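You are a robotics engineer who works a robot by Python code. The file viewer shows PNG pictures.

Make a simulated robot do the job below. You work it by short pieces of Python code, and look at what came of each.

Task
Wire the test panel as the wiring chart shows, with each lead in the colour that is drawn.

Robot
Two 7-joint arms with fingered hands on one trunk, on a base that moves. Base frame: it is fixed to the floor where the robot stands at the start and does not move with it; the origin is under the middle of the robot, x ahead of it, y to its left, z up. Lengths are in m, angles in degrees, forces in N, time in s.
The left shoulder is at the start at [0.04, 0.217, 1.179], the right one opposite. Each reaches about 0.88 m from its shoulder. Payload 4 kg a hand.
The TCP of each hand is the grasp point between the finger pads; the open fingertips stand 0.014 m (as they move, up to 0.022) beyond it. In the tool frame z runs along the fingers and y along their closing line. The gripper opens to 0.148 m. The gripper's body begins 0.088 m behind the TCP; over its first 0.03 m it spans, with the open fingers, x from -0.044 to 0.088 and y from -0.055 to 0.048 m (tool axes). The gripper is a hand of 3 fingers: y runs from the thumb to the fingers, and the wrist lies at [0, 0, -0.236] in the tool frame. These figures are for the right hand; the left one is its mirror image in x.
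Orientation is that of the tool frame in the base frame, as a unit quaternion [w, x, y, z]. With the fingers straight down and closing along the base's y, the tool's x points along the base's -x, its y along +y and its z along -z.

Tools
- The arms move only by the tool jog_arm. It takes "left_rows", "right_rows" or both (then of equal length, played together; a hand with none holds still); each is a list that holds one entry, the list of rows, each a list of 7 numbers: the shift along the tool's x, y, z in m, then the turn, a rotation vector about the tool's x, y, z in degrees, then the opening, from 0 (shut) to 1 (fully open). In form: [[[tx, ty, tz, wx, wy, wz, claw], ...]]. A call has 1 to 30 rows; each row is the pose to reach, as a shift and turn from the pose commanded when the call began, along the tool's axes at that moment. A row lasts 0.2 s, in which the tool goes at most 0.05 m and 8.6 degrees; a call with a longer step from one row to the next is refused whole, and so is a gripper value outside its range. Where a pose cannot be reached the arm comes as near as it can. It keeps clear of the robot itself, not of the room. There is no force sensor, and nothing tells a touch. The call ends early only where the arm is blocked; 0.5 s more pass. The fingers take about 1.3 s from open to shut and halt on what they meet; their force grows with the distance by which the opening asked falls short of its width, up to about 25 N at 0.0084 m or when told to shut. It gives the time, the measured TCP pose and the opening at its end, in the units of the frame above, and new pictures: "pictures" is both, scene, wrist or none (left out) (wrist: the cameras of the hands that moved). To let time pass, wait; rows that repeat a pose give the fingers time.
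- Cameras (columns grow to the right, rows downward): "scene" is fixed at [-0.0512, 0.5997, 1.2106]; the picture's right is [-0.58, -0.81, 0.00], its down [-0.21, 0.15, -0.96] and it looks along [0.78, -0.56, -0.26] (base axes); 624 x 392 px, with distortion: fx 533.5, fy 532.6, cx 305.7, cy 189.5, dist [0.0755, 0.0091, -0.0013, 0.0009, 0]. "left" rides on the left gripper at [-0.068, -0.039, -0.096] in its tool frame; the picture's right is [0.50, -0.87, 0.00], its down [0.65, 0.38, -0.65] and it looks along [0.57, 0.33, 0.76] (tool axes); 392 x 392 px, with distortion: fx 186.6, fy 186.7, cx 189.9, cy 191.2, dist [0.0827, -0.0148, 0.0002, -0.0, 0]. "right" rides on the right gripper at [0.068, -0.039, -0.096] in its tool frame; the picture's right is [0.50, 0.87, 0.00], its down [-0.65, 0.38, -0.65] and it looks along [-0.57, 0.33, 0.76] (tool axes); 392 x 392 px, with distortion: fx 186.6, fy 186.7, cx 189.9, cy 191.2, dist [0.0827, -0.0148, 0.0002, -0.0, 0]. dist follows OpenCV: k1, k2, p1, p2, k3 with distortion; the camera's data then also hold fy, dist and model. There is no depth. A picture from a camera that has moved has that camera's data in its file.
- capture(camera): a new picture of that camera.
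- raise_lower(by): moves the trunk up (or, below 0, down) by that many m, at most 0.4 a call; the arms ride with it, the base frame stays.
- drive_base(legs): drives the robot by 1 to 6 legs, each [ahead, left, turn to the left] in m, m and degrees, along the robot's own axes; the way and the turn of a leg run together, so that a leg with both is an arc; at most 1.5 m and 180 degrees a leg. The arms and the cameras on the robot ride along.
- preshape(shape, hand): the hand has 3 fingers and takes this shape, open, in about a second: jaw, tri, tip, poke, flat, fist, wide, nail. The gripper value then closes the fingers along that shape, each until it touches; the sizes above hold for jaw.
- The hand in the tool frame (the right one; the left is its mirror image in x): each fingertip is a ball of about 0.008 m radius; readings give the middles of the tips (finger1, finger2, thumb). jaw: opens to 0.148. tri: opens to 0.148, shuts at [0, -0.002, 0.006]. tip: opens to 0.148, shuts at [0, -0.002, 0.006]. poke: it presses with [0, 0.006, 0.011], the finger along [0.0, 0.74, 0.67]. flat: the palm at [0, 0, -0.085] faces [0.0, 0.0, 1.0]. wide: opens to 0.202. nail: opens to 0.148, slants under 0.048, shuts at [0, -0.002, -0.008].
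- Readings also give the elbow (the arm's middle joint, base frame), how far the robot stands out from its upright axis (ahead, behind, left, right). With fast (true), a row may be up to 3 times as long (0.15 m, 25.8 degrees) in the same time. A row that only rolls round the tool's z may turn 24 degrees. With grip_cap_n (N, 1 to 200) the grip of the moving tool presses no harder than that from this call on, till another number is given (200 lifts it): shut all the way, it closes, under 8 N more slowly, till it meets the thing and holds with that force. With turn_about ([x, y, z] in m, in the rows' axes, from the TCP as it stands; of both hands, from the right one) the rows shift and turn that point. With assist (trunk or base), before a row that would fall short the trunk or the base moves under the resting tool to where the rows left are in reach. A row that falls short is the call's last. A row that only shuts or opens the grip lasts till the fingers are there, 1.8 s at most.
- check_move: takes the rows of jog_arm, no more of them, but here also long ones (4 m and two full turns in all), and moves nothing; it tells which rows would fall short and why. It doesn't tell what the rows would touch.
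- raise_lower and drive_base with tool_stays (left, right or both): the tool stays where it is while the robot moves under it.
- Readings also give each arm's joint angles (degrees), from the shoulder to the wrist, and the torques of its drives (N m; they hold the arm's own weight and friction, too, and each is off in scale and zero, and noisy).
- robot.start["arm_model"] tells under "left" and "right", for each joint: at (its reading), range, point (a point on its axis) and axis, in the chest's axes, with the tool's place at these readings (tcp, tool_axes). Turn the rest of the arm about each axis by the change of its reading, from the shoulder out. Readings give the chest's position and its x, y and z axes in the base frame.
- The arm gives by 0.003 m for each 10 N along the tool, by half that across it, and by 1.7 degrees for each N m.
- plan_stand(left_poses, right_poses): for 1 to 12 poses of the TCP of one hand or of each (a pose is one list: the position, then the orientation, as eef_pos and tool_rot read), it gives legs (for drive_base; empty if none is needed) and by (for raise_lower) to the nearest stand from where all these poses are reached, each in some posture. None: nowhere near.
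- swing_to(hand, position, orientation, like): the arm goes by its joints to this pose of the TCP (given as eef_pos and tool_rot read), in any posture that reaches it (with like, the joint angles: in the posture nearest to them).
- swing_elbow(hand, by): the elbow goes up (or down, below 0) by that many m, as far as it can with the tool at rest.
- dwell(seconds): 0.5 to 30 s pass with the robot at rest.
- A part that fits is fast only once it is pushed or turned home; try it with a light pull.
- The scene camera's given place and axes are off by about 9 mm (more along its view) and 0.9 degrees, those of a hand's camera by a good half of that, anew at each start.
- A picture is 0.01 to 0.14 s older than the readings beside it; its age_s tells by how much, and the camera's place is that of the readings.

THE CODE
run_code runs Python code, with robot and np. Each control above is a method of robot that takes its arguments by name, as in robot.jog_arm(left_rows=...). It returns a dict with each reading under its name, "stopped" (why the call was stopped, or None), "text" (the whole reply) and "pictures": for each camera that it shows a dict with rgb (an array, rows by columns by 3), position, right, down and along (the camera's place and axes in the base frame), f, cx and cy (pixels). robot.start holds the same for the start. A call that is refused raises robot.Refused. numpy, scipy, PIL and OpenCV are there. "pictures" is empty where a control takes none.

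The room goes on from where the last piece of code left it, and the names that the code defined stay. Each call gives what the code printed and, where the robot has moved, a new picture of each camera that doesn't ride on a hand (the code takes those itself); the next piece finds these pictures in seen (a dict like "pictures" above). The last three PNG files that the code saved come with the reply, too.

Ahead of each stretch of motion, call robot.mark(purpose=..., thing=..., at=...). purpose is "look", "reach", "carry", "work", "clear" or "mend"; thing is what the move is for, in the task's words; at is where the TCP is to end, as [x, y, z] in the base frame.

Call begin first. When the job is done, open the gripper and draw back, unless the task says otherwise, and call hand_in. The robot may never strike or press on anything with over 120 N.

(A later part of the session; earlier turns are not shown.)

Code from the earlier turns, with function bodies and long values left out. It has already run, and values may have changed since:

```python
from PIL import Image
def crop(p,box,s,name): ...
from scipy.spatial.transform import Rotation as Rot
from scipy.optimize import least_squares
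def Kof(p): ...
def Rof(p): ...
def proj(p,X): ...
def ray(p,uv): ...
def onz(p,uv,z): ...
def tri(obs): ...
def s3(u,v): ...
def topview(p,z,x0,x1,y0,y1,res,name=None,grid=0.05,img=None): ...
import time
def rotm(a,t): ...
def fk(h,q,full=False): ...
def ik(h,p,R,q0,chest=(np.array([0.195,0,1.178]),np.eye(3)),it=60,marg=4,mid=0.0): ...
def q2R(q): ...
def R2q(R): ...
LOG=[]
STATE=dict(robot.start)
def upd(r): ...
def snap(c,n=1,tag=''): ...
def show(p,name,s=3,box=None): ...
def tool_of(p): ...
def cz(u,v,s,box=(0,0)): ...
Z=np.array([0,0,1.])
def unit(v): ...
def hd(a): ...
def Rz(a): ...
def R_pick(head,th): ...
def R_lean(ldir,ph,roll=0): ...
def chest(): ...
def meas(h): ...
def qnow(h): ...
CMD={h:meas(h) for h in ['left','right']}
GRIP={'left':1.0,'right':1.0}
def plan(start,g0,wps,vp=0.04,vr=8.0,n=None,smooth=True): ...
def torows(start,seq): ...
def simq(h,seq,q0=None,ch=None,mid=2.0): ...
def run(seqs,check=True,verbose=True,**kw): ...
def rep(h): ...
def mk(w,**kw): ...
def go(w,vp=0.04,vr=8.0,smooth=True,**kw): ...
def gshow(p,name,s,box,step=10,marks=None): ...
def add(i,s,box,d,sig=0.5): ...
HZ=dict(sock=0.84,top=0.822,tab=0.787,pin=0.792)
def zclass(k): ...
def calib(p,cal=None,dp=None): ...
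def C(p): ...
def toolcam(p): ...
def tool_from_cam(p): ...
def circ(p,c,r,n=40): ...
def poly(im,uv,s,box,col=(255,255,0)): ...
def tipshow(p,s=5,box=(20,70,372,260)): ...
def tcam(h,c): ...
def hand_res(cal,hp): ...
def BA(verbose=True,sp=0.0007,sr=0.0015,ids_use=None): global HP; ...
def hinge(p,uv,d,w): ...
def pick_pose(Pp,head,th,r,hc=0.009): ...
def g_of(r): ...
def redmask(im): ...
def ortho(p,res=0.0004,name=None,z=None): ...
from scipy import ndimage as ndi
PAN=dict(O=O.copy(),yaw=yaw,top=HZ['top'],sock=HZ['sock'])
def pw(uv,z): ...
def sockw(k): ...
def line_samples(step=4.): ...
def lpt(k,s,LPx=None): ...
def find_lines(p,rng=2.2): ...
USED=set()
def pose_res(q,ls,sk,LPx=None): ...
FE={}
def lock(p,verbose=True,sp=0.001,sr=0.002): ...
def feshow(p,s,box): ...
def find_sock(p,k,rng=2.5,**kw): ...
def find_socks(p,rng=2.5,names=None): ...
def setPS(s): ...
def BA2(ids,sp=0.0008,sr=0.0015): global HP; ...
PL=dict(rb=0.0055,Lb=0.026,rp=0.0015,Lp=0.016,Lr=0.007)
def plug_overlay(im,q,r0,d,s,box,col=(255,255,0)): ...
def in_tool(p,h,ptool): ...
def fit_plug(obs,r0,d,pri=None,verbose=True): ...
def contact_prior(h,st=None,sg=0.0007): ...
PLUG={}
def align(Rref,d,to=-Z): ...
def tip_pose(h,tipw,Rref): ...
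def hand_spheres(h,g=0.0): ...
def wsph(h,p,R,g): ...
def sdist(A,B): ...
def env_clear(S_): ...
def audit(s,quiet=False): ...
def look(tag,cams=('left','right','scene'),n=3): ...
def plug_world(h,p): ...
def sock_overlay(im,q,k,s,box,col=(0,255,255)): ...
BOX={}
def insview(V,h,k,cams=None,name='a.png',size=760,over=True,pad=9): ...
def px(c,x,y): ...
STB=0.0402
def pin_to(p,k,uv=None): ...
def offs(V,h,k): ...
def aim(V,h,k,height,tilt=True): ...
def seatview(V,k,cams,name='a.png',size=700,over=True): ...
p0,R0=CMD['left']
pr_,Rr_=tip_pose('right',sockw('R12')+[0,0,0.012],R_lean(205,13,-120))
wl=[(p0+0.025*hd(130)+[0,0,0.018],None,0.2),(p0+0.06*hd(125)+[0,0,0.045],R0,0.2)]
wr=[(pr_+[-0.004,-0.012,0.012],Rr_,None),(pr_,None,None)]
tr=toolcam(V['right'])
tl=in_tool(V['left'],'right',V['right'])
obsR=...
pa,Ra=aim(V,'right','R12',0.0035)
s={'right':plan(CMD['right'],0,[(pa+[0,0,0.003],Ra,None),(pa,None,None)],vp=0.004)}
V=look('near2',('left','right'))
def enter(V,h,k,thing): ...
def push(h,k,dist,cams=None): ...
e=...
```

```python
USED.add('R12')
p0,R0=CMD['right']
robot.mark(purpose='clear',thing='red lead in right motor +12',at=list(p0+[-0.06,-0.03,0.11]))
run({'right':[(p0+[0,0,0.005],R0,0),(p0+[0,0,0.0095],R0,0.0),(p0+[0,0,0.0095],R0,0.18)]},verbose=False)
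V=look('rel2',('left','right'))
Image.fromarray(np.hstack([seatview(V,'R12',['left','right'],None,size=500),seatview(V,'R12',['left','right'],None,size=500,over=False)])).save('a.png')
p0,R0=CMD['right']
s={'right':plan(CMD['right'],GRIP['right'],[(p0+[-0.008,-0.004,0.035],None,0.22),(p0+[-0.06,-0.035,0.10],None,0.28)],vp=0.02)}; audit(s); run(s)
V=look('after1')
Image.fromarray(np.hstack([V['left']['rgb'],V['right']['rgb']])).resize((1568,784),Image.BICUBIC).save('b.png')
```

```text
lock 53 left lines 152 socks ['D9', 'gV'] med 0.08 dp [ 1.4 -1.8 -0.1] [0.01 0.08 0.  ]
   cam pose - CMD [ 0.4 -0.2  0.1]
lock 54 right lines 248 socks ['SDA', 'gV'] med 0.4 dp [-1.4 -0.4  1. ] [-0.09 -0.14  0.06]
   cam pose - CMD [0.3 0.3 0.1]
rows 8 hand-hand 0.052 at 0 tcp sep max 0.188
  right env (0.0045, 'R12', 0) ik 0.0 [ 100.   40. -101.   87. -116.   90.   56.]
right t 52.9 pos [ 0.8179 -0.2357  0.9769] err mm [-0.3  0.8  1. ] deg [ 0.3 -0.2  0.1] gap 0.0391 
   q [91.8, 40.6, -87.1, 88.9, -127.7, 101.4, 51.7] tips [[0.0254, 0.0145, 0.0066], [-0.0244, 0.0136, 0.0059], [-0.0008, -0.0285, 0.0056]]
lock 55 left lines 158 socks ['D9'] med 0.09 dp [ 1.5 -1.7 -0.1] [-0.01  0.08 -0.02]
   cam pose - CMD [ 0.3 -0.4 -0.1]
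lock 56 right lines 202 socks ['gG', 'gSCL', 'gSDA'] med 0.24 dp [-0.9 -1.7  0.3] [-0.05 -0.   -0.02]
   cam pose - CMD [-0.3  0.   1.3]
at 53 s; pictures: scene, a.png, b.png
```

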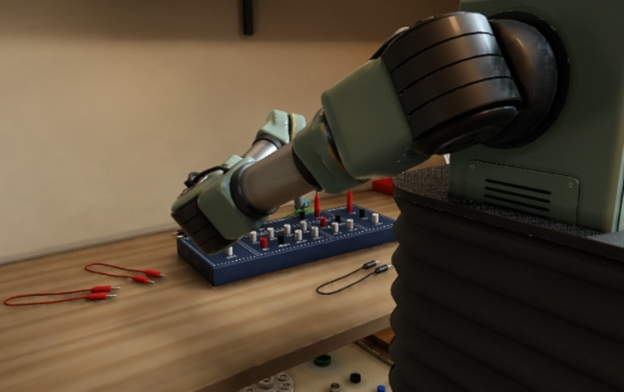

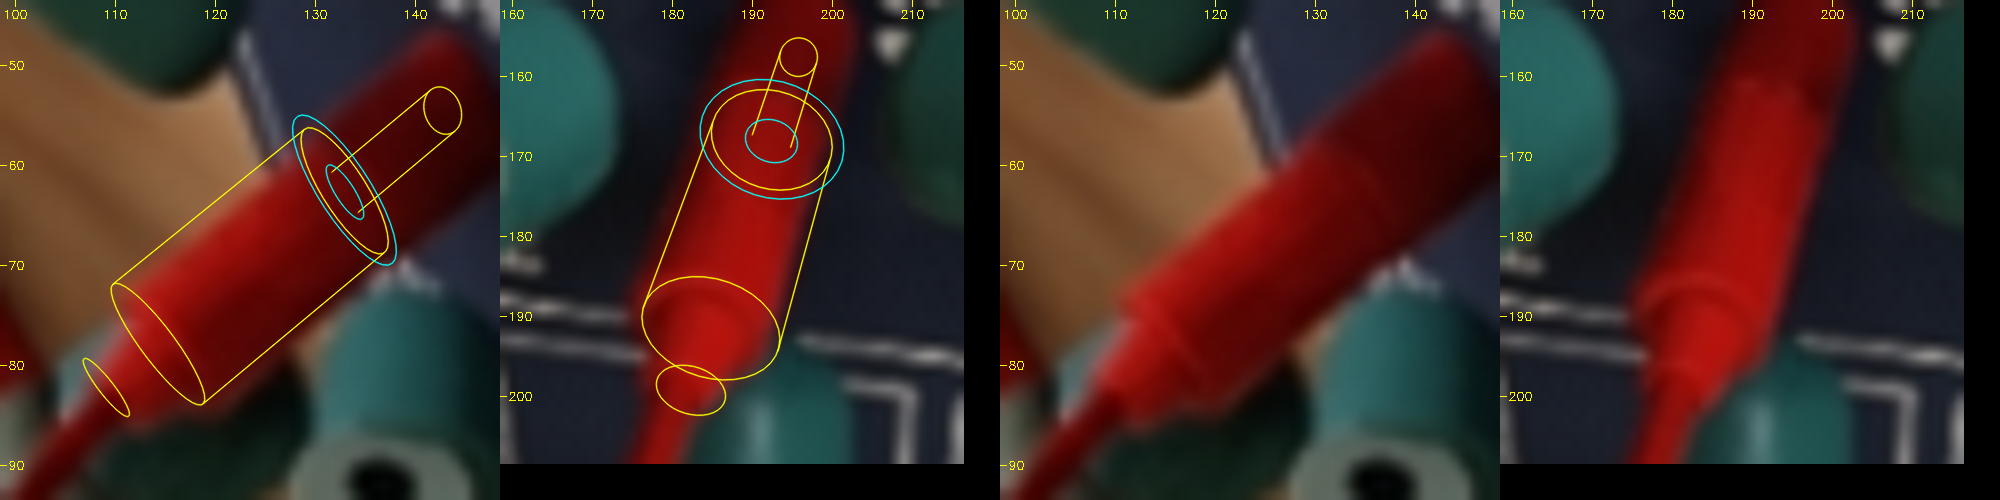

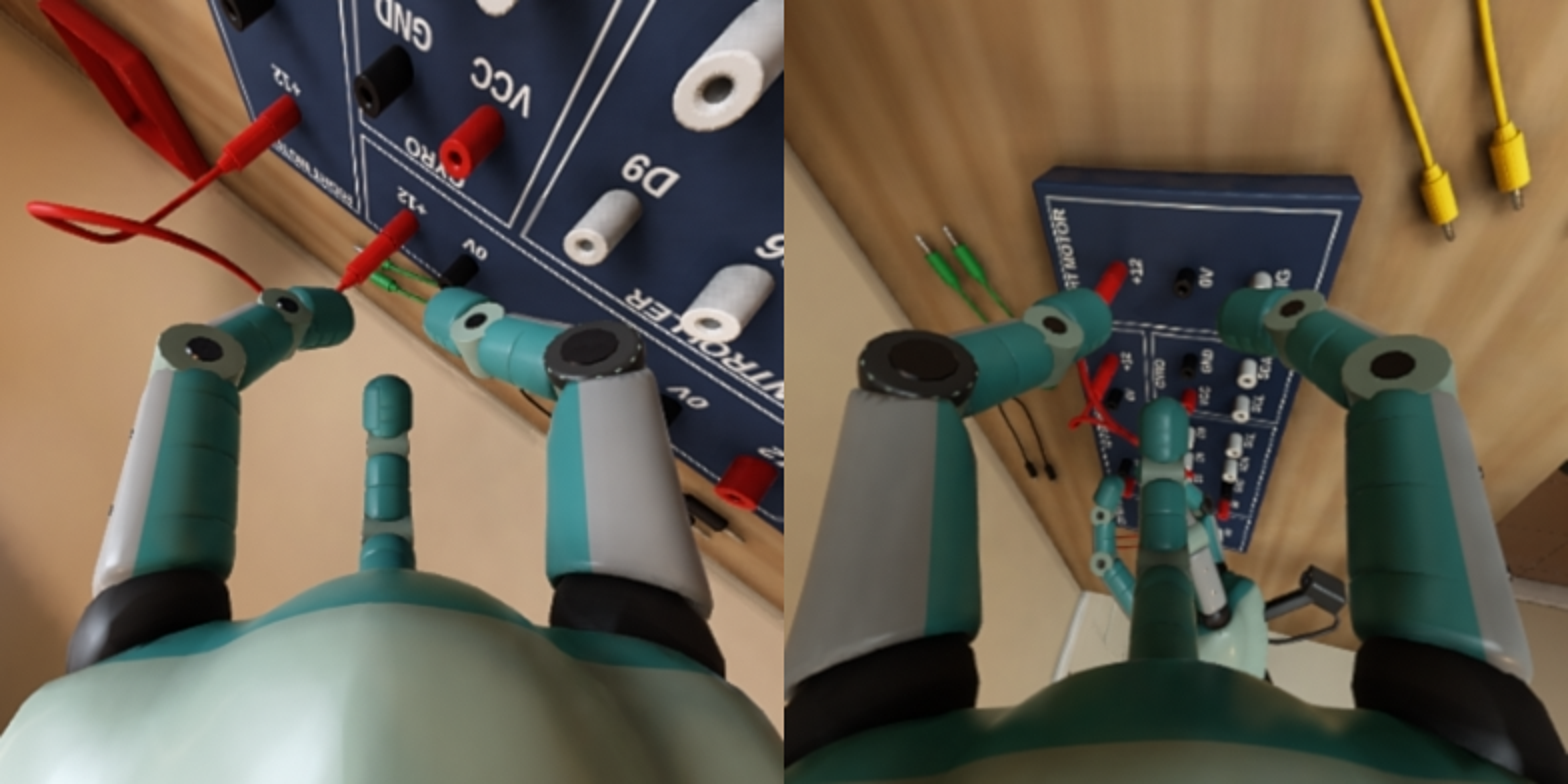

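```python
for i in [30,31,45,46,55,56]:
    u=set(USED); USED.clear(); USED.update({30:[],31:[],45:['S12R'],46:['S12R'],55:u,56:u}[i]); lock(LOG[i],verbose=False); USED.clear(); USED.update(u)
BIDS=[0,3,4,6,7,9,25,28,30,31,45,46,56]
BA2(BIDS)
res={}
for i in BIDS[1:]:
    q=C(LOG[i])
    for k,uv,v in FE[i][1]:
        if np.linalg.norm(sockw(k)-q['position'])<0.3: res.setdefault(k,[]).append(((onz(q,uv,PAN['sock'])[0]-sockw(k))[:2]*1000).round(1).tolist())
print(res)
z=HZ['pin']
a=topview(C(LOG[4]),z,0.5,1.14,-0.62,0.0,0.0007); b=topview(C(LOG[0]),z,0.5,1.14,0.0,0.56,0.0007)
Image.fromarray(np.hstack([b,a])).save('a.png')
for i,u in [(9,[(217,299),(113,113),(407,195),(332,33),(688,589),(680,237),(821,609),(821,295)])]:
    print(onz(C(LOG[i]),[cz(*x,6,(85,0)) for x in u],z))
```

```text
cost 45.6 1289
scene [6.6 1.1 1. ] [ 0.85 -0.    0.56] sd [4.5 4.4 2.3]
left [ -0.4   4.  -10.3] [-0.5  -1.1  -0.24] sd [0.3 0.8 0.7]
right [-0.9  0.8 -3.2] [ 0.08  0.47 -0.28] sd [0.3 0.8 0.7]
{'O': array([ 0.7956, -0.0175,  0.    ]), 'yaw': np.float64(-3.3543301545600777), 'top': np.float64(0.8394272966450982), 'sock': np.float64(0.8574450613411049)} 0.8054176850092913 {'uf': -34.6, 'ub': 137.2, 'u1': 75.0, 'u2': 81.7, 'v0': 222.6, 'v1': 134.6, 'v2': 128.3, 'v3': -37.6, 'v4': -44.3, 'v5': -127.8, 'v6': -134.5, 'v7': -221.8, 'um0': 0.0, 'um1': 47.9, 'um2': 96.3, 'vm': 178.5, 'us': 111.1, 'uD': 43.0, 'uF': -2.1, 'vc': 105.3, 'vg': -66.2, 'vs': 95.0, 'pitch': 40.1}
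3 [0.2 0.5 0.6] [ 0.06 -0.02 -0.03] | 4 [ 0.5  1.  -0.7] [ 0. -0.  0.] | 6 [ 0.3  0.5 -0.3] [ 0.05 -0.01 -0.01] | 7 [-0.5 -0.5  0.4] [0.01 0.   0.04] | 9 [-0.1 -0.3  0.4] [-0.04 -0.    0.03] | 25 [0.3 0.2 0.4] [-0.01 -0.04  0.04] | 28 [-0.6 -0.4 -0.2] [-0.01 -0.01 -0.01] | 30 [-0.3 -0.6  0.3] [-0.02  0.    0.01] | 31 [ 0.5  0.1 -0.2] [-0.   -0.01  0.03] | 45 [ 0.1 -0.3 -0.5] [ 0.02  0.05 -0.  ] | 46 [0.2 0.8 0.1] [ 0.03 -0.01 -0.01] | 56 [-0.8 -0.7 -0.2] [-0.03  0.02 -0.03] | 
{'S12R': [[0.1, 0.0]], 'SCL': [[0.1, -0.1]], 'gV': [[0.0, 0.1], [0.1, 0.3]], 'gSDA': [[-0.0, -0.0], [0.1, 0.2]], 'D3': [[0.0, 0.0]], 'R12': [[-0.1, 0.3], [-0.0, -0.1]], 'D9': [[-0.1, 0.0]], 'gG': [[0.2, -0.5]]}
[[0.8319 0.3646 0.8054]
 [0.84   0.3782 0.8054]
 [0.858  0.3497 0.8054]
 [0.8652 0.3623 0.8054]
 [0.8454 0.2936 0.8054]
 [0.8844 0.314  0.8054]
 [0.8593 0.2667 0.8054]
 [0.8978 0.2878 0.8054]]
at 53 s; pictures: a.png
```

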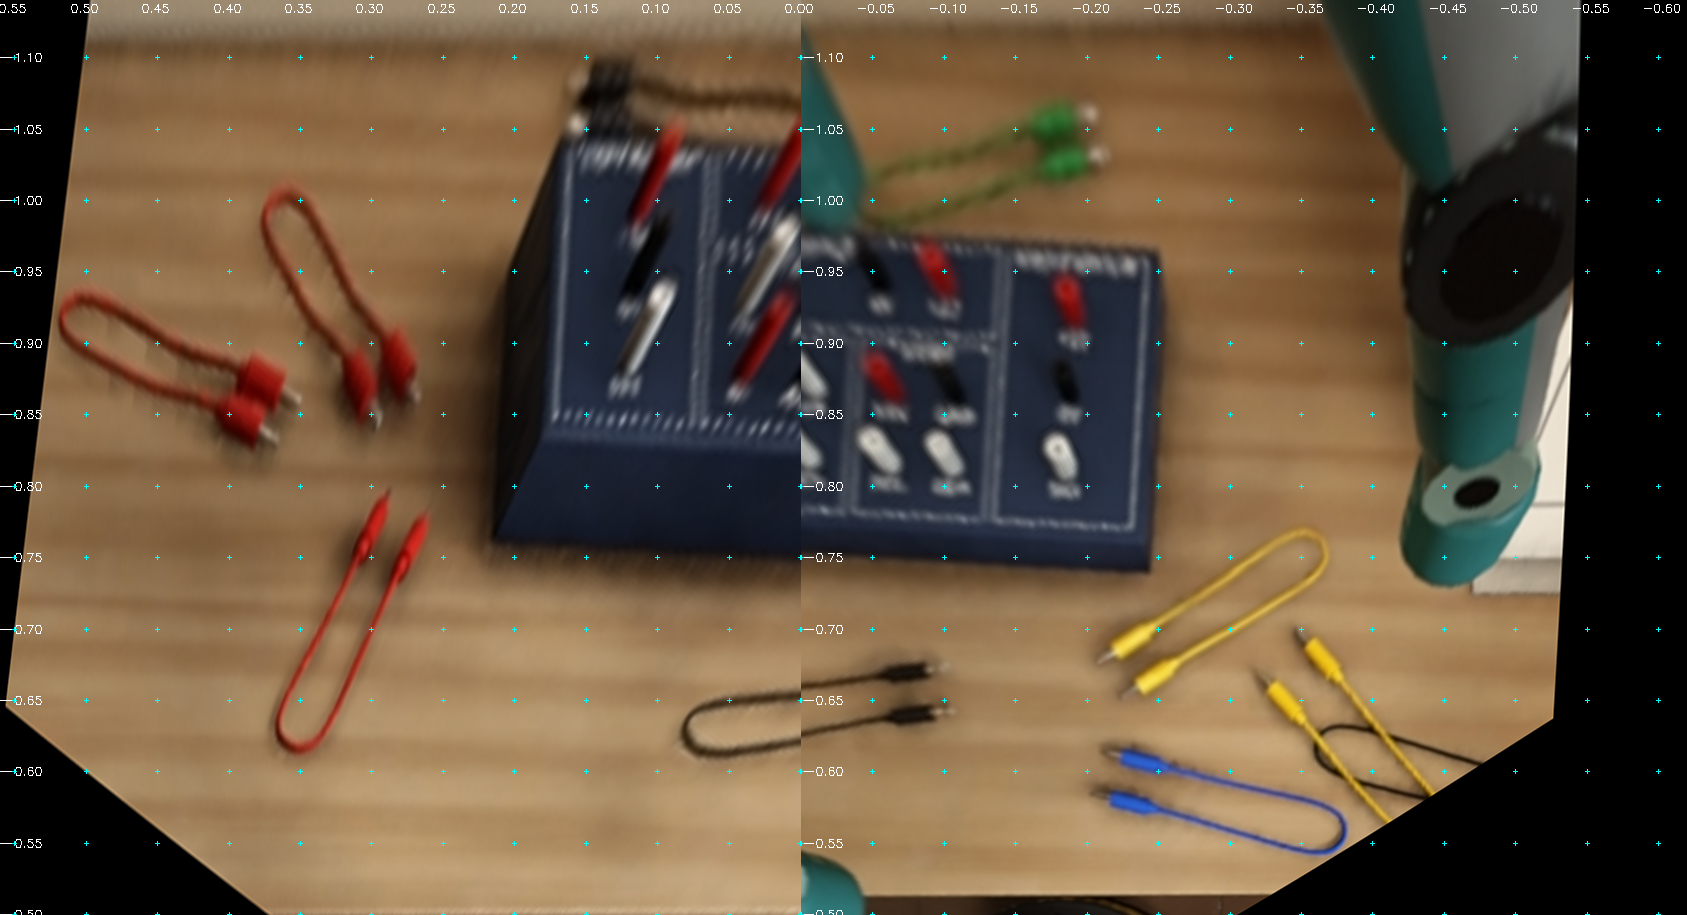

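```python
def chest_at(x,y,h,dz=0): return (np.array([x,y,1.178+dz])+Rz(h)@[0.005,0,0],Rz(h))
def bestq(h,p,R,ch,q0s):
    out=[]
    for q0 in q0s:
        q,ep,er=ik(h,p,R,q0,ch,it=60,mid=3.0)
        if ep<0.002 and er<1: out.append(q.round(0))
    return out[0] if out else None
QL=[[57,66,-83,104,-128,29,7],[80,30,-80,60,-110,100,0],[63,5,-60,67,-146,66,150]]
QR=[[84,29,-86,69,-128,92,47],[57,66,-83,104,-128,29,7],[80,30,-80,60,-110,100,0],[63,5,-60,67,-146,66,150]]
Pp=np.array([0.8492,0.3939,0]); head=-120.6
pg,Rg=pick_pose(Pp,head+12,47,0.0178)
d50=unit([0,-0.77,0.64]); dR=unit([0.15,0.14,0.98])
for b in [(0.235,0.25,-18),(0.235,0.3,-15),(0.235,0.32,-10),(0.235,0.2,-25),(0.235,0.17,0),(0.235,0.22,0)]:
    ch=chest_at(*b)
    print(b,'pick',bestq('left',pg,Rg,ch,QL),'L12',bestq('left',sockw('L12')+[0,0,0.02],R_lean(140,50),ch,QL[::-1]),'S12L',bestq('right',sockw('S12L')+[0,0,0.02],R_lean(205,12,-120),ch,QR))
```

```text
(0.235, 0.25, -18) pick [  66.   49.  -84.   51.  -72.   91. -131.] L12 None S12L None
(0.235, 0.3, -15) pick [  68.   41.  -86.   50.  -72.   87. -125.] L12 [  91.   19. -121.   87. -160.   40. -103.] S12L None
(0.235, 0.32, -10) pick [  70.   30.  -88.   41.  -73.   90. -128.] L12 [  92.    8. -125.   78. -154.   34. -100.] S12L [  83.    8.  -90.   30. -115.   86.   22.]
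(0.235, 0.2, -25) pick [  59.   63.  -80.   54.  -70.   93. -137.] L12 None S12L None
(0.235, 0.17, 0) pick None L12 [  49.   13.  -47.   83. -160.   70.  168.] S12L [  83.   13.  -91.   52. -121.   86.   50.]
(0.235, 0.22, 0) pick None L12 None S12L [  83.   19.  -91.   55. -121.   86.   47.]
at 53 s; pictures: none, as the robot has not moved
```

```python
def ori_path(R0,R1,wind=0):
    z0,z1=R0[:,2],R1[:,2]; ax=np.cross(z0,z1); s=np.linalg.norm(ax); rv=ax/max(s,1e-9)*np.arctan2(s,z0@z1)
    Q=(Rot.from_rotvec(rv).as_matrix()@R0).T@R1; al=np.degrees(np.arctan2(Q[1,0],Q[0,0]))+360*wind
    return (lambda u: Rot.from_rotvec(rv*u).as_matrix()@R0@Rz(al*u)),al
def sweep(start,pts,R1,g1=None,wind=0,u0=0.0,u1=1.0,m=24):
    """dense waypoints: position along the polyline, turn between the fractions u0 and u1 of the way"""
    P_=np.array([start[0]]+[np.array(x,float) for x in pts]); L_=np.r_[0,np.cumsum(np.linalg.norm(np.diff(P_,axis=0),axis=1)+1e-6)]; L_/=L_[-1]
    f,al=ori_path(start[1],R1,wind); us=sorted(set(np.round(np.r_[np.linspace(0,1,m+1)[1:],L_[1:]],6)))
    return [(np.array([np.interp(u,L_,P_[:,i]) for i in range(3)]),f(np.clip((u-u0)/(u1-u0),0,1)),g1) for u in us]
def base_now(): 
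    x,y,h=STATE['robot x, y, heading']; return np.array([x,y,0]),h
def pre_drive(p,R,b):
    """pose to take now so that the drive to stand b carries the tool to (p,R)"""
    c,h=base_now(); D=Rz(h-b[2]); return c+D@(np.array(p)-[b[0],b[1],0]),D@R
def drive_to(b):
    c,h=base_now(); d=np.array([b[0],b[1],0])-c; th=np.radians(b[2]-h); loc=Rz(h+(b[2]-h)/2).T@d
    k=1 if abs(th)<1e-4 else (th/2)/np.sin(th/2)
    leg=[float(loc[0]*k),float(loc[1]*k),float(b[2]-h)]
    r=upd(robot.drive_base(legs=[leg])); c2,h2=base_now(); D=Rz(h2-h)
    print('drive',np.round(leg,3),'->',STATE['robot x, y, heading'],r['stopped'])
    for hh in CMD:
        p,R=CMD[hh]; pm,Rm=meas(hh); pp=c2+D@(p-c); print('  ',hh,'pred-meas mm',((pp-pm)*1000).round(1),np.degrees(Rot.from_matrix(D@R@Rm.T).as_rotvec()).round(2)); CMD[hh]=(pm,Rm)
    return r
def resync(h,p):
    """set the believed commanded pose from a locked picture taken in free air"""
    CMD[h]=tool_from_cam(p)
b1=(0.235,0.30,-15)
ph=pg+[0,0,0.06]-0.025*hd(head+12)
pp,Rp_=pre_drive(ph,Rg,b1); print(pp)
p0,R0=CMD['left']
for wind in (0,1,-1):
    w=sweep(CMD['left'],[p0+[-0.05,0.05,0.06],[0.76,0.22,0.98],pp],Rp_,0.2,wind,0.1,1.0)
    s={'left':plan(CMD['left'],GRIP['left'],w,vr=13)}; print(wind,ori_path(R0,Rp_,wind)[1]); audit(s)
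```

```text
[0.7921 0.2701 0.8797]
0 -150.8604468144517
rows 15 hand-hand 0.1 at 0 tcp sep max 0.516
  left env (0.0399, 'D9', 0) ik 317.0 [  44.   23.   11.   66. -160.  156.  168.]
1 209.1395531855483
rows 19 hand-hand 0.1 at 0 tcp sep max 0.516
  left env (0.0403, 'D9', 0) ik 0.0 [  71.   44.  -78.   53.  -81.   96. -124.]
-1 -510.86044681445173
rows 42 hand-hand 0.1 at 0 tcp sep max 0.516
  left env (0.0405, 'D9', 0) ik 865.1 [  44.   23.   11.   66. -160.  156.  168.]
at 53 s; pictures: none, as the robot has not moved
```

```python
def run(seqs,check=True,verbose=True,**kw):
    n=max(len(s) for s in seqs.values())
    seqs={h:list(s)+[s[-1]]*(n-len(s)) for h,s in seqs.items()}
    k=int(np.ceil(n/30)); cuts=[int(round(i*n/k)) for i in range(k+1)]
    for a,b in zip(cuts,cuts[1:]):
        args={h+'_rows':[torows(CMD[h],s[a:b])] for h,s in seqs.items()}
        big=False
        for h,s in seqs.items():
            pv=[CMD[h]]+[x[:2] for x in s[a:b]]
            big|=any(np.linalg.norm(x[0]-y[0])>0.0495 or np.degrees(Rot.from_matrix(x[1].T@y[1]).magnitude())>8.55 for x,y in zip(pv,pv[1:]))
        if check:
            t=robot.check_move(**args)['text']
            if not t.startswith('every row is in reach'):
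                print('CHECK:',t); raise RuntimeError('not in reach')
        r=upd(robot.jog_arm(**args,**({'fast':True} if big else {}),**kw))
        for h,s in seqs.items():
            CMD[h]=(s[b-1][0].copy(),s[b-1][1].copy()); GRIP[h]=s[b-1][2]
        bad=[h for h in seqs if np.linalg.norm(meas(h)[0]-CMD[h][0])>0.02]
        if r['stopped'] or bad:
            print('STOPPED',r['stopped'],r['text'])
            for h in seqs: CMD[h]=meas(h)
            raise RuntimeError('stopped')
    if verbose:
        for h in seqs: rep(h)
    return r
w=sweep(CMD['left'],[p0+[-0.05,0.05,0.06],[0.76,0.22,0.98],pp],Rp_,0.2,1,0.1,1.0)
s={'left':plan(CMD['left'],GRIP['left'],w,vr=8.3)}; audit(s)
robot.mark(purpose='reach',thing='second red lead',at=list(ph))
run(s)
drive_to(b1)
V=look('pre2',('left',))
def table_plug(tip,head):
    d=hd(head); return np.array([tip[0],tip[1],HZ['pin']])-0.042*d,d
def pickview(p,r0,d,name='a.png',size=760,pad=22):
    q=C(p); uv=proj(q,[r0-0.01*d,r0+0.042*d]); m=uv.mean(0); w=int(np.abs(uv[0]-uv[1]).max()/2+pad); box=(int(m[0])-w,int(m[1])-w,int(m[0])+w,int(m[1])+w); s=size//(2*w)
    im=plug_overlay(gshow(p,None,s,box),q,r0,d,s,box); BOX[p['cam']]=(s,box,0); full=np.array(Image.fromarray(p['rgb']).resize((im.shape[0],)*2,Image.BICUBIC))
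    Image.fromarray(np.hstack([im,full])).save(name); print(s,box)
TP=table_plug((0.8319,0.3646),-120.6); pickview(V['left'],*TP)
```

```text
rows 29 hand-hand 0.1 at 0 tcp sep max 0.516
  left env (0.0401, 'D9', 0) ik 0.0 [  71.   44.  -79.   53.  -81.   96. -124.]
CHECK: left hand would fall short: row 25, 26, 27, 28, 29 (row 25: joint 5, 7 at its end (1 is at the shoulder); short by 0.004 m and 108.0 degrees; another posture of the arm reaches the last pose; with assist the robot looks for a place from which the rows are in reach)
left fingertips at the last pose, as now bent (base frame): [[0.813, 0.272, 0.867], [0.773, 0.274, 0.867], [0.792, 0.249, 0.892]]
Traceback (most recent call last):
  File "code50", line 30, in <module>
    run(s)
    ~~~^^^
  File "code50", line 15, in run
    print('CHECK:',t); raise RuntimeError('not in reach')
                       ^^^^^^^^^^^^^^^^^^^^^^^^^^^^^^^^^^
RuntimeError: not in reach
at 53 s; pictures: scene
```

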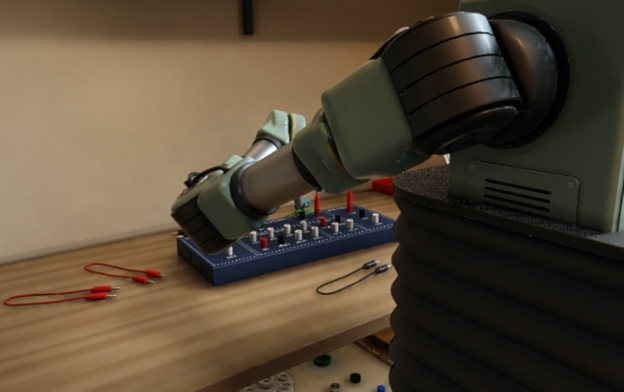

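```python
def torows(start,seq):
    p0,R0=start; out=[]; prev=np.zeros(3)
    for p,R,g in seq:
        rv=np.degrees(Rot.from_matrix(R0.T@R).as_rotvec()); n=np.linalg.norm(rv)
        if n>1e-6:
            alt=rv*(1-360/n)
            if np.linalg.norm(alt-prev)<np.linalg.norm(rv-prev): rv=alt
        prev=rv; out.append([float(v) for v in np.r_[R0.T@(p-p0),rv,np.clip(g,0,1)]])
    return out
s={'left':plan(CMD['left'],GRIP['left'],w,vr=12)}
run(s)
drive_to(b1)
V=look('pre2',('left',))
def table_plug(tip,head):
    d=hd(head); return np.array([tip[0],tip[1],HZ['pin']])-0.042*d,d
def pickview(p,r0,d,name='a.png',size=760,pad=22):
    q=C(p); uv=proj(q,[r0-0.01*d,r0+0.042*d]); m=uv.mean(0); w=int(np.abs(uv[0]-uv[1]).max()/2+pad); box=(int(m[0])-w,int(m[1])-w,int(m[0])+w,int(m[1])+w); s=size//(2*w)
    im=plug_overlay(gshow(p,None,s,box),q,r0,d,s,box); BOX[p['cam']]=(s,box,0); full=np.array(Image.fromarray(p['rgb']).resize((im.shape[0],)*2,Image.BICUBIC))
    Image.fromarray(np.hstack([im,full])).save(name); print(s,box)
TP=table_plug((0.8319,0.3646),-120.6); pickview(V['left'],*TP)
```

```text
left t 58.3 pos [0.7925 0.2691 0.8794] err mm [ 0.4 -1.  -0.3] deg [-0.1 -0.   0.1] gap 0.0291 
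   q [68.9, 45.1, -73.8, 55.2, -84.6, 97.0, -121.6] tips [[-0.0197, 0.0123, 0.0063], [0.0202, 0.0117, 0.0055], [0.0005, -0.0234, 0.0063]]
drive [ -0.026   0.301 -14.8  ] -> [0.2309, 0.3018, -15.1] None
   left pred-meas mm [-4.5  2.6  1.1] [ 0.17 -0.2  -0.04]
   right pred-meas mm [-3.5 -1.7 -0.2] [ 0.25 -0.04 -0.12]
lock 58 left lines 17 socks [] med 0.05 dp [ 0.4 -0.  -0.5] [ 0.03 -0.03  0.03]
   cam pose - CMD [-0.2  2.2  0.9]
9 (128, 111, 206, 189)
at 61 s; pictures: scene, a.png
```

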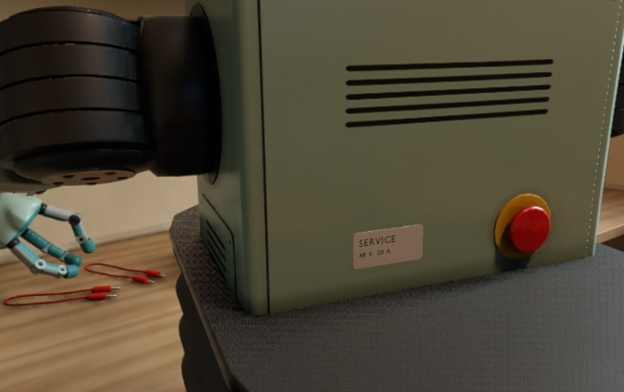

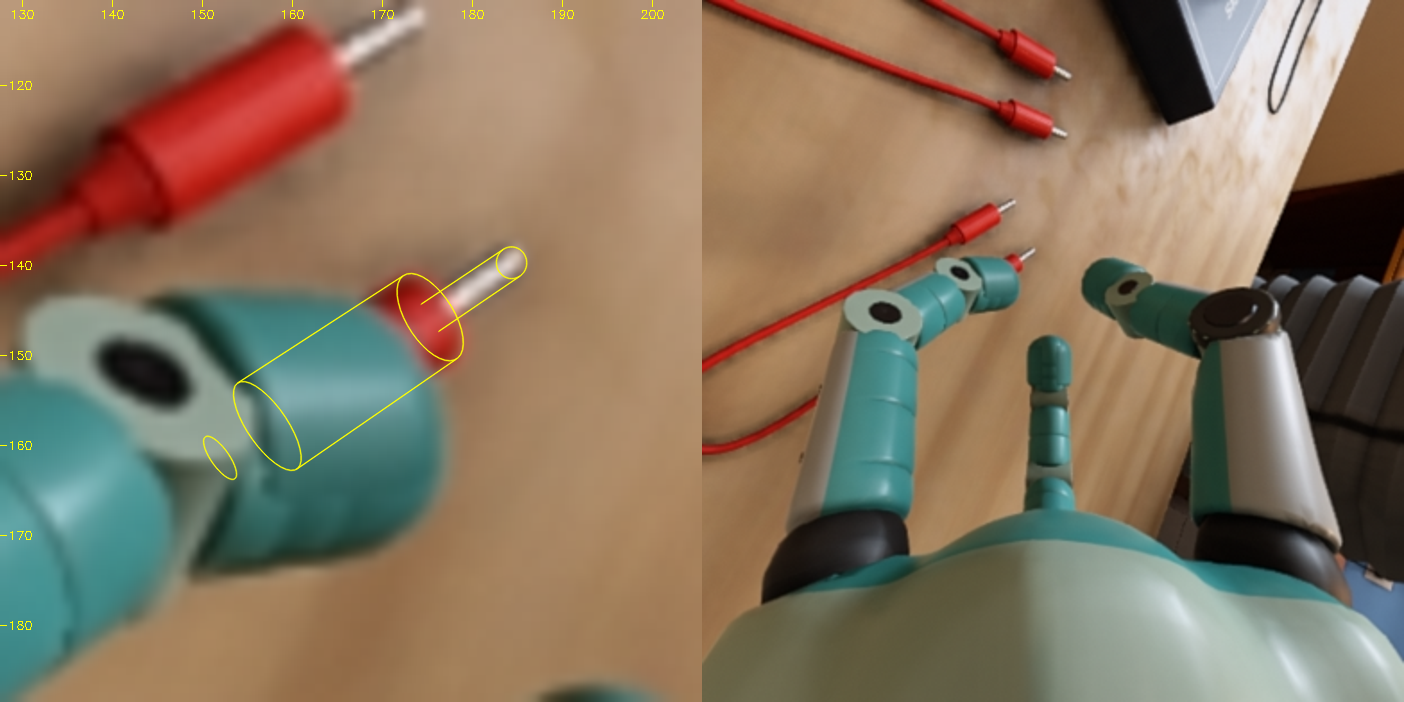

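```python
def descend(h,p,r0,d,skew,th=47,thing='lead',s_pin=0.008,side=0.0):
    resync(h,p); head=np.degrees(np.arctan2(d[1],d[0]))
    pg,Rg=pick_pose(r0+s_pin*d+side*hd(head+90),head+skew,th,0.0178,0.009)
    robot.mark(purpose='reach',thing=thing,at=list(pg))
    a=plan(CMD[h],GRIP[h],[(pg-0.007*d+[0,0,0.014],Rg,g_of(0.0178))],vp=0.016)
    b=plan(a[-1][:2],a[-1][2],[(pg,Rg,None)],n=3)
    run({h:a+b},verbose=False)
    W=look('down',(h,),n=2); t,R=tool_from_cam(W[h]); print('plug rear in tool (by pose)',(R.T@(r0-t)*1000).round(1),STATE[h+'_fingertips'])
    return W
def handview(p,name='a.png',s=6,box=(130,120,260,235),plug=None):
    im=gshow(p,None,s,box); BOX[p['cam']]=(s,box,0)
    if plug: plug_overlay(im,toolcam(p),*plug,s,box)
    if name: Image.fromarray(im).save(name)
    return im
W=descend('left',V['left'],TP[0]+[-0.0003,0.0005,0],TP[1],12,thing='second red lead',side=-0.0005)
Image.fromarray(np.hstack([handview(W['left'],None),handview(LOG[11],None)])).save('a.png')
```

```text
lock 59 left lines 5 socks [] med 0.05 dp [ 0.1  0.2 -1.4] [ 0.04 -0.03 -0.  ]
   cam pose - CMD [-0.6 -1.4  0.3]
plug rear in tool (by pose) [-2.2 18.2  1.8] [[-0.0149, 0.008, 0.0052], [0.0148, 0.0092, 0.006], [-0.0001, -0.0179, 0.0058]]
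at 63 s; pictures: scene, a.png
```

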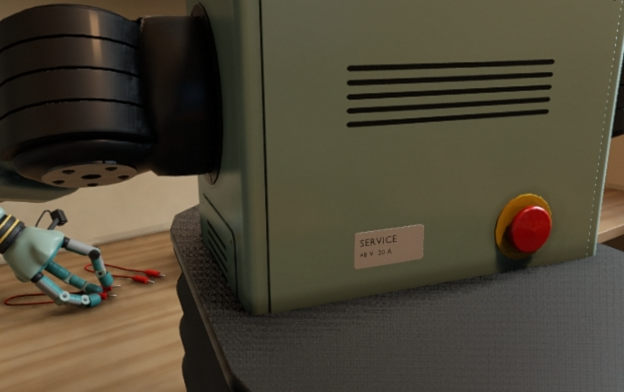

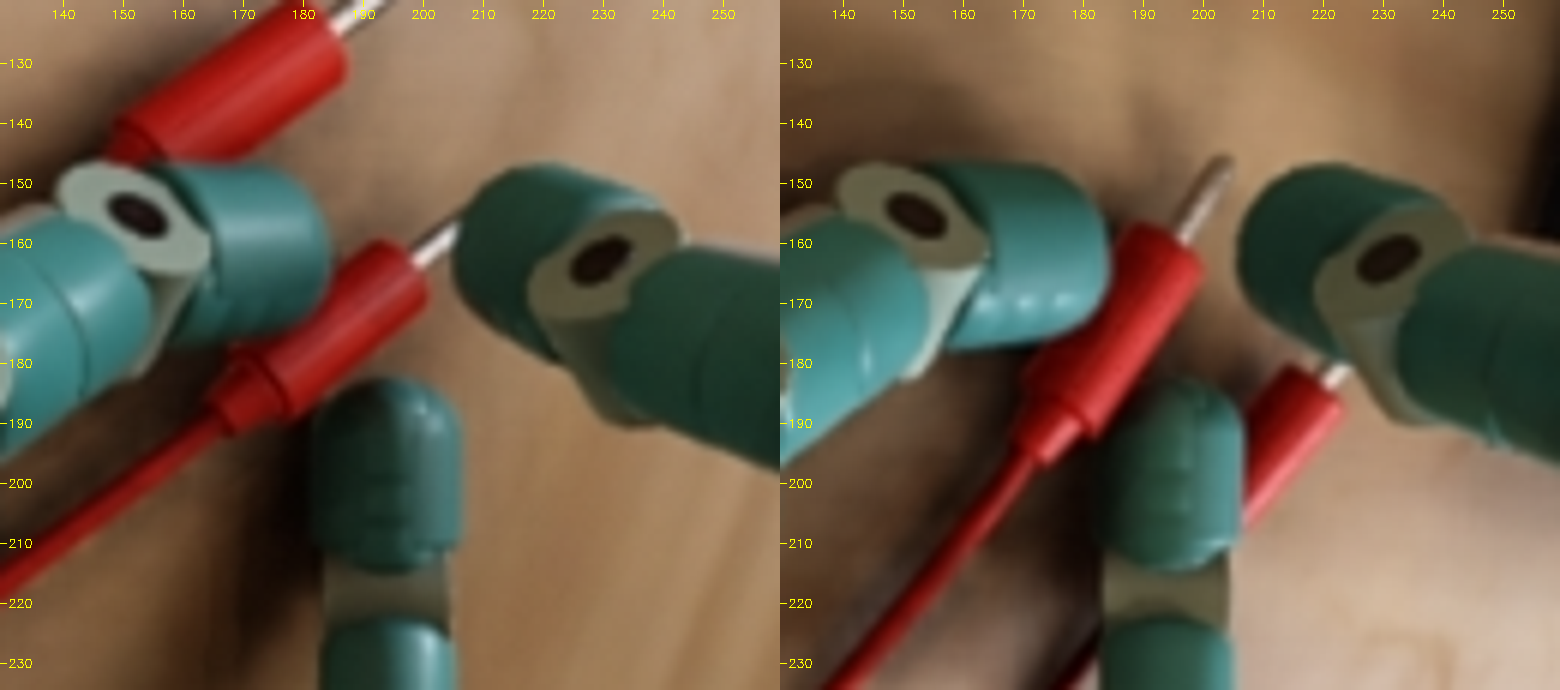

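```python
def pinch(h,thing,shift=(0,0,0),lift=0.035):
    p0,R0=CMD[h]; p1=p0+np.array(shift)
    run({h:[(p1-[0,0,0.0008],R0,GRIP[h]),(p1-[0,0,0.0013],R0,0.08),(p1-[0,0,0.0013],R0,0.0)]},verbose=False)
    p=snap(h,2,'shut'); print(STATE[h+'_fingertips'],STATE[h+'_finger_gap'])
    return p
p=pinch('left','second red lead',-0.001*TP[1])
Image.fromarray(np.hstack([handview(p,None),handview(LOG[13],None)])).save('a.png')
```

```text
[[-0.0089, 0.0012, 0.002], [0.0102, 0.0021, 0.0023], [0.0006, -0.0054, 0.0006]] 0.0154
at 65 s; pictures: scene, a.png
```

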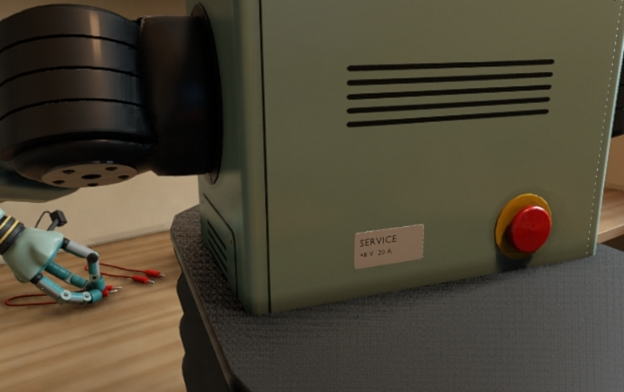

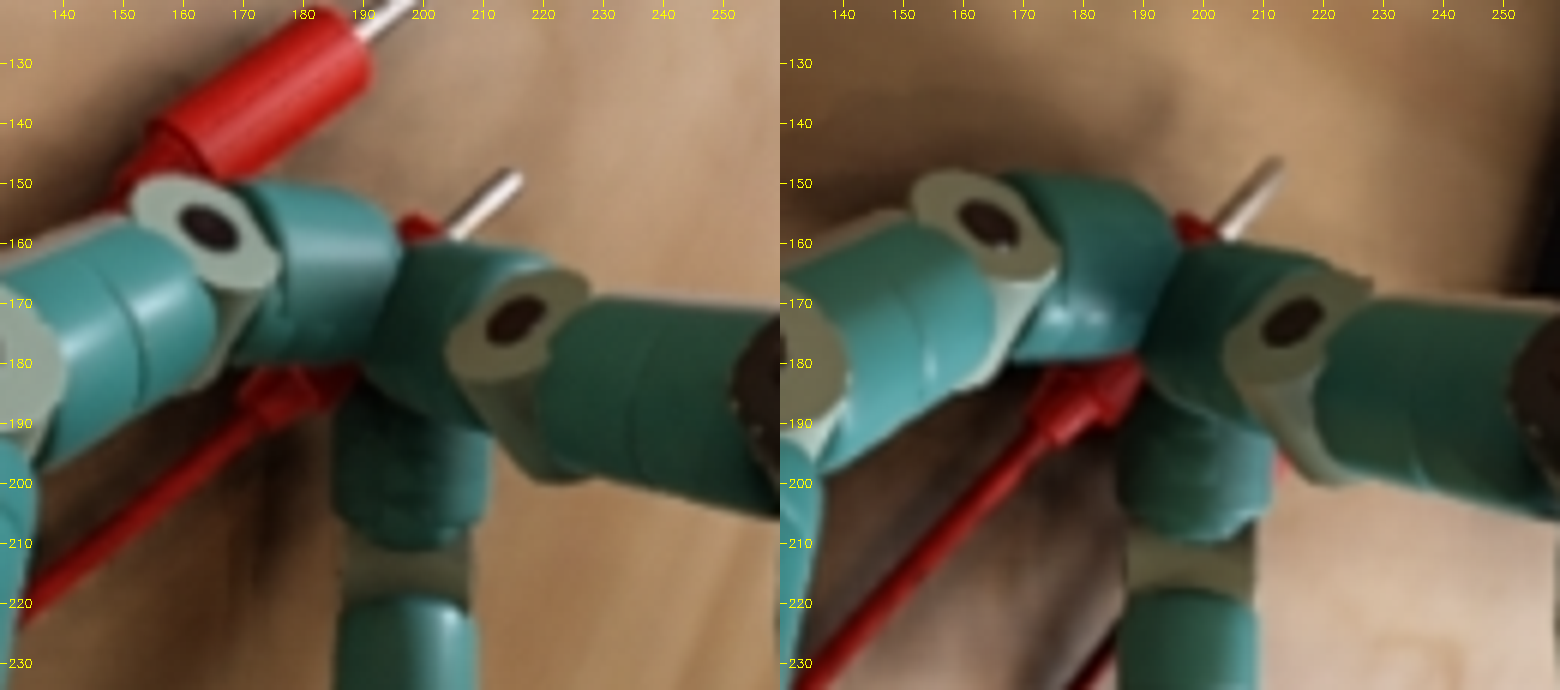

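```python
def rw(x,y,z):
    c,h=base_now(); return c+Rz(h)@[x,y,0]+[0,0,z]
def best_sweep(h,pts,R1,g1=None,u0=0.0,u1=1.0,vp=0.04,vr=11,winds=(0,1,-1)):
    best=None
    for wind in winds:
        al=ori_path(CMD[h][1],R1,wind)[1]
        if abs(al)>330: continue
        w=sweep(CMD[h],pts,R1,g1,wind,u0,u1); s=plan(CMD[h],GRIP[h],w,vp=vp,vr=vr); q,e=simq(h,s); c=e*10+abs(al)
        if best is None or c<best[0]: best=(c,w,al,e)
    print(h,'roll',round(best[2]),'ik',round(best[3],1)); return best[1]
hb=base_now()[1]; p0,R0=CMD['left']
hangL=rw(0.46,0.10,1.12); Rl=R_lean(105+hb,50)
wl=best_sweep('left',[p0+[-0.005,0,0.08],p0+[-0.05,-0.01,0.24],hangL],Rl,0,0.12,1.0)
Hc=hangL+0.06*hd(105+hb+151)-[0,0,0.215]; Rw=R_lean(215+hb,28,-120)
wr=best_sweep('right',[Hc+0.10*hd(235+hb)+[0,0,0.05]],Rw,0.28)
s={'left':plan(CMD['left'],0,wl,vp=0.03,vr=10)}; s['right']=plan(CMD['right'],GRIP['right'],wr,n=len(s['left'])); audit(s)
robot.mark(purpose='carry',thing='second red lead',at=list(hangL))
run(s); time.sleep(3.3)
V=look('hang2',('left','right'),n=1)
def both(V,name='b.png',s=2): Image.fromarray(np.hstack([gshow(V[c],None,s,(0,0,392,392),step=20) for c in ('left','right')])).save(name)
both(V)
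```

```text
left roll -192 ik 0.0
right roll -8 ik 23.8
rows 23 hand-hand 0.148 at 22 tcp sep max 0.499
  left env (0.0152, 'tab', 0) ik 0.0 [ 91.  55. -72. 119. -90.  66. 151.]
  right env (0.1109, 'SCL', 0) ik 23.9 [  91.   30.  -95.  140. -150.   97.  111.]
left t 70.6 pos [0.7014 0.2762 1.1208] err mm [ 0.3 -2.2  0.8] deg [-0.1 -0.  -0.3] gap 0.0148 
   q [85.4, 54.0, -64.4, 119.8, -93.6, 71.4, 150.9] tips [[-0.009, 0.001, 0.0033], [0.0102, 0.0021, 0.0023], [0.0006, -0.0054, 0.0006]]
right t 70.6 pos [0.5941 0.1599 0.9557] err mm [-1.1 -1.9  0.7] deg [-0.1  0.2 -0.3] gap 0.0391 
   q [82.5, 30.1, -85.3, 142.9, -155.3, 108.6, 101.6] tips [[0.0254, 0.0145, 0.0066], [-0.0244, 0.0136, 0.0059], [-0.0008, -0.0285, 0.0056]]
lock 61 left lines 200 socks ['Lsig', 'D3', 'D6', 'D9', 'SDA', 'SCL', 'gSCL'] med 0.13 dp [ 0.   0.3 -0.5] [ 0.06  0.01 -0.01]
   cam pose - CMD [-0.5 -1.4  0.5]
lock 62 right lines 138 socks ['5V'] med 0.21 dp [-0.9  0.7  0.2] [-0.    0.01  0.05]
   cam pose - CMD [-0.3 -1.  -0.9]
at 73 s; pictures: scene, b.png
```

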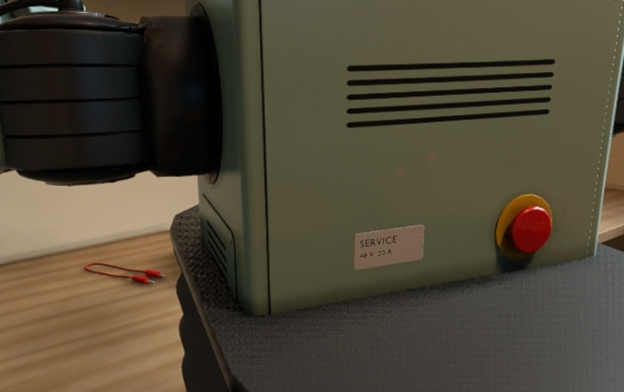

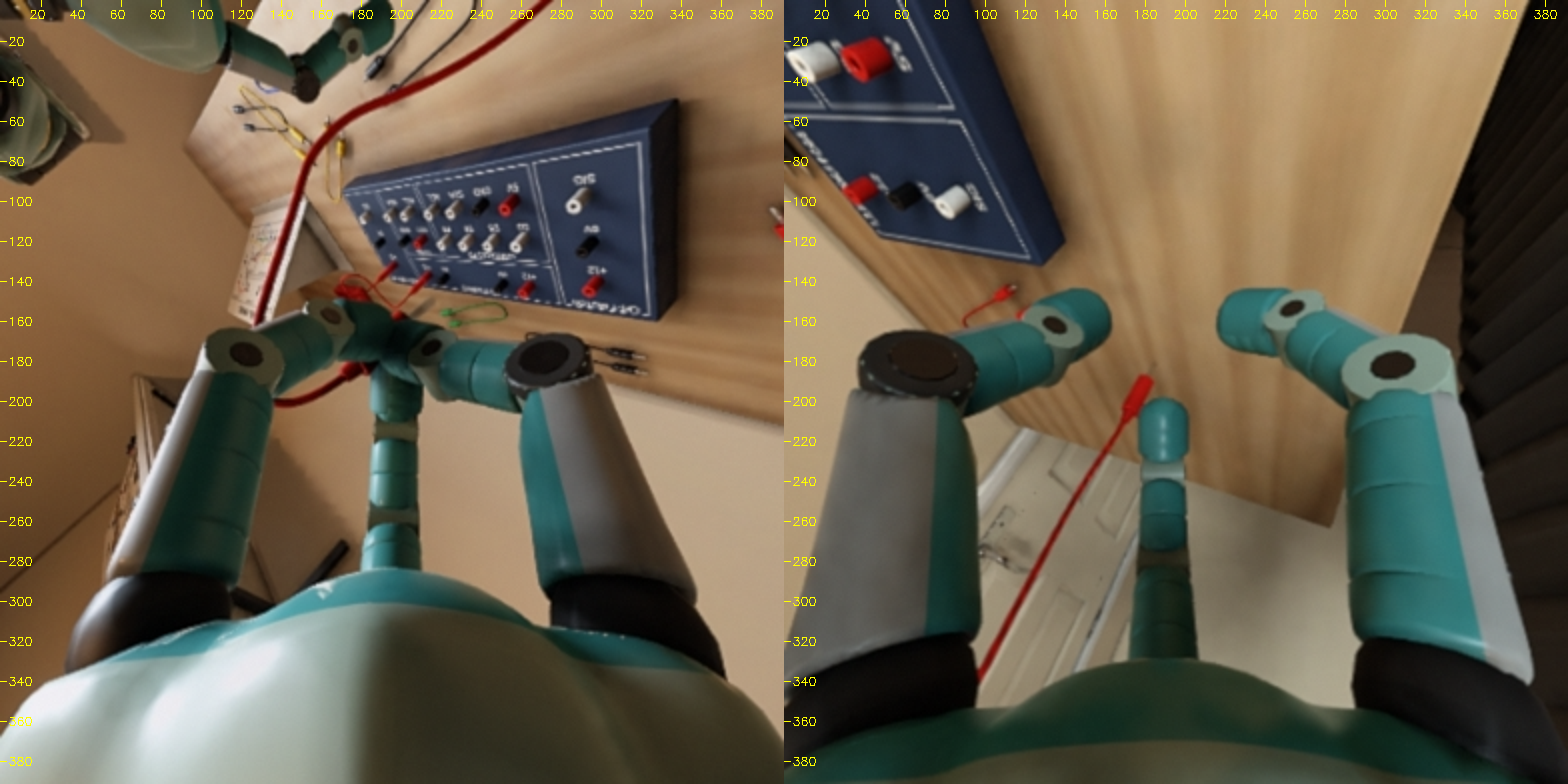

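```python
def colmask(im,col):
    im=im.astype(float); r,g,b=im[...,0],im[...,1],im[...,2]; s=r+g+b+30
    if col=='red': return np.clip(((r-np.maximum(g,b))/s-0.24)/0.16,0,1)
    if col=='yellow': return np.clip(((np.minimum(r*0.85,g)-b)/s-0.17)/0.10,0,1)
    if col=='blue': return np.clip(((b-np.maximum(r,g))/s-0.10)/0.12,0,1)
    if col=='green': return np.clip(((g-np.maximum(r,b))/s-0.07)/0.10,0,1)
    if col=='black': return np.clip((75-np.maximum(r,np.maximum(g,b))-1.5*np.clip(np.maximum(g,b)-r,0,None))/35,0,1)
def plug_sdf(q,r0,d,U,V_,cord=0.012):
    """soft silhouette of body, relief and a bit of cord on pixel grid"""
    D=ray(q,np.c_[U.ravel(),V_.ravel()]); o=q['position']; 
    return D
def sil(q,D,r0,d,cord=0.014):
    o=q['position']-r0; n=np.cross(D,d); nl=np.linalg.norm(n,axis=1); lat=(n@o)/nl; c=D@d
    s0=((o@d)-c*(D@o))/(1-c*c); pixm=np.linalg.norm(o-0.013*d)/q['f']; out=np.zeros(len(D)); k=np.abs(c)/nl
    for a,b,r in [(0,PL['Lb'],PL['rb']),(-0.0035,0,0.0041),(-0.007,-0.0035,0.0033),(-0.007-cord,-0.007,0.0016)]:
        half=np.sqrt(np.clip(r*r-lat*lat,0,None))*k; e=np.minimum(r-np.abs(lat),np.minimum(s0-a+half,b-s0+half)*nl)
        out=np.maximum(out,1/(1+np.exp(-np.clip(e/(0.5*pixm),-30,30))))
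    return out
def fit_sil(views,r0,d,col,pri=None,sd=0.25,sp=0.02,occl=True,verbose=True):
    """views: cameras (with rgb) in one frame; fits the plug's pose to the colour masks"""
    r0=np.array(r0,float); d=unit(d); e1=unit(np.cross(d,[0.9,0.3,0.1])); e2=np.cross(d,e1); x=np.zeros(5)
    un=lambda x:(r0+x[:3],unit(d+20*x[3]*e1+20*x[4]*e2))
    for blur in (4,2,0.0):
        W=[]; r_,d_=un(x)
        for q in views:
            uv=proj(q,[r_-0.016*d_,r_+0.028*d_]); pad=0.009/np.linalg.norm(r_-q['position'])*q['f']+3*blur+3
            lo=np.clip(np.floor(uv.min(0)-pad),0,390).astype(int); hi=np.clip(np.ceil(uv.max(0)+pad),1,391).astype(int)
            U,V_=np.meshgrid(np.arange(lo[0],hi[0]+1),np.arange(lo[1],hi[1]+1)); im=q['rgb'][V_,U].astype(float); M=colmask(im,col)
            teal=(im[...,1]>im[...,0]*1.2)&(im[...,2]>im[...,0]*1.1)&(im[...,2]<im[...,1]*1.25)&(im[...,2]>im[...,1]*0.72)
            w=(~ndi.binary_dilation(teal,iterations=1)).astype(float) if occl else np.ones(U.shape)
            D=ray(q,np.c_[U.ravel(),V_.ravel()]); o=q['position']-r_; c=D@d_; s0=((o@d_)-c*(D@o))/(1-c*c); w*=(s0>-0.017).reshape(U.shape)
            W.append((q,D,M,w))
        def f(x):
            r_,d_=un(x); r=[]
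            for q,D,M,w in W:
                e=(sil(q,D,r_,d_).reshape(M.shape)-M)*w
                r.append((ndi.gaussian_filter(e,blur)*(1+blur) if blur else e).ravel()/0.6)
            return np.r_[np.concatenate(r),x[:3]/sp,x[3:]*20/sd,pri(r_,d_) if pri else []]
        x=least_squares(f,x,x_scale=1e-3,diff_step=None,max_nfev=25).x
    r_,d_=un(x)
    if verbose: print('sil fit rear',r_.round(4),'d',d_.round(3))
    return r_,d_
q=C(V['right']); g=onz(q,[177.,198.5],hangL[2]-0.219)[0]; print(g,Hc)
HP_=fit_sil([q],g+[0,0,0.013],-Z,'red',sd=0.03,sp=0.01)
ql=C(V['left']); dl=ray(ql,[271.,1.])[0]; n=unit(np.cross(dl,Z)); dr=ray(q,[177.,198.5])[0]; print(q['position']+dr*((ql['position']-q['position'])@n)/(dr@n))
pickview(V['right'],*HP_,size=560)
```

```text
[0.664  0.2693 0.901 ] [0.6719 0.226  0.905 ]
sil fit rear [0.6601 0.2606 0.9173] d [ 0.016 -0.014 -1.   ]
[0.6528 0.2509 0.9122]
7 (141, 160, 213, 232)
at 73 s; pictures: a.png
```

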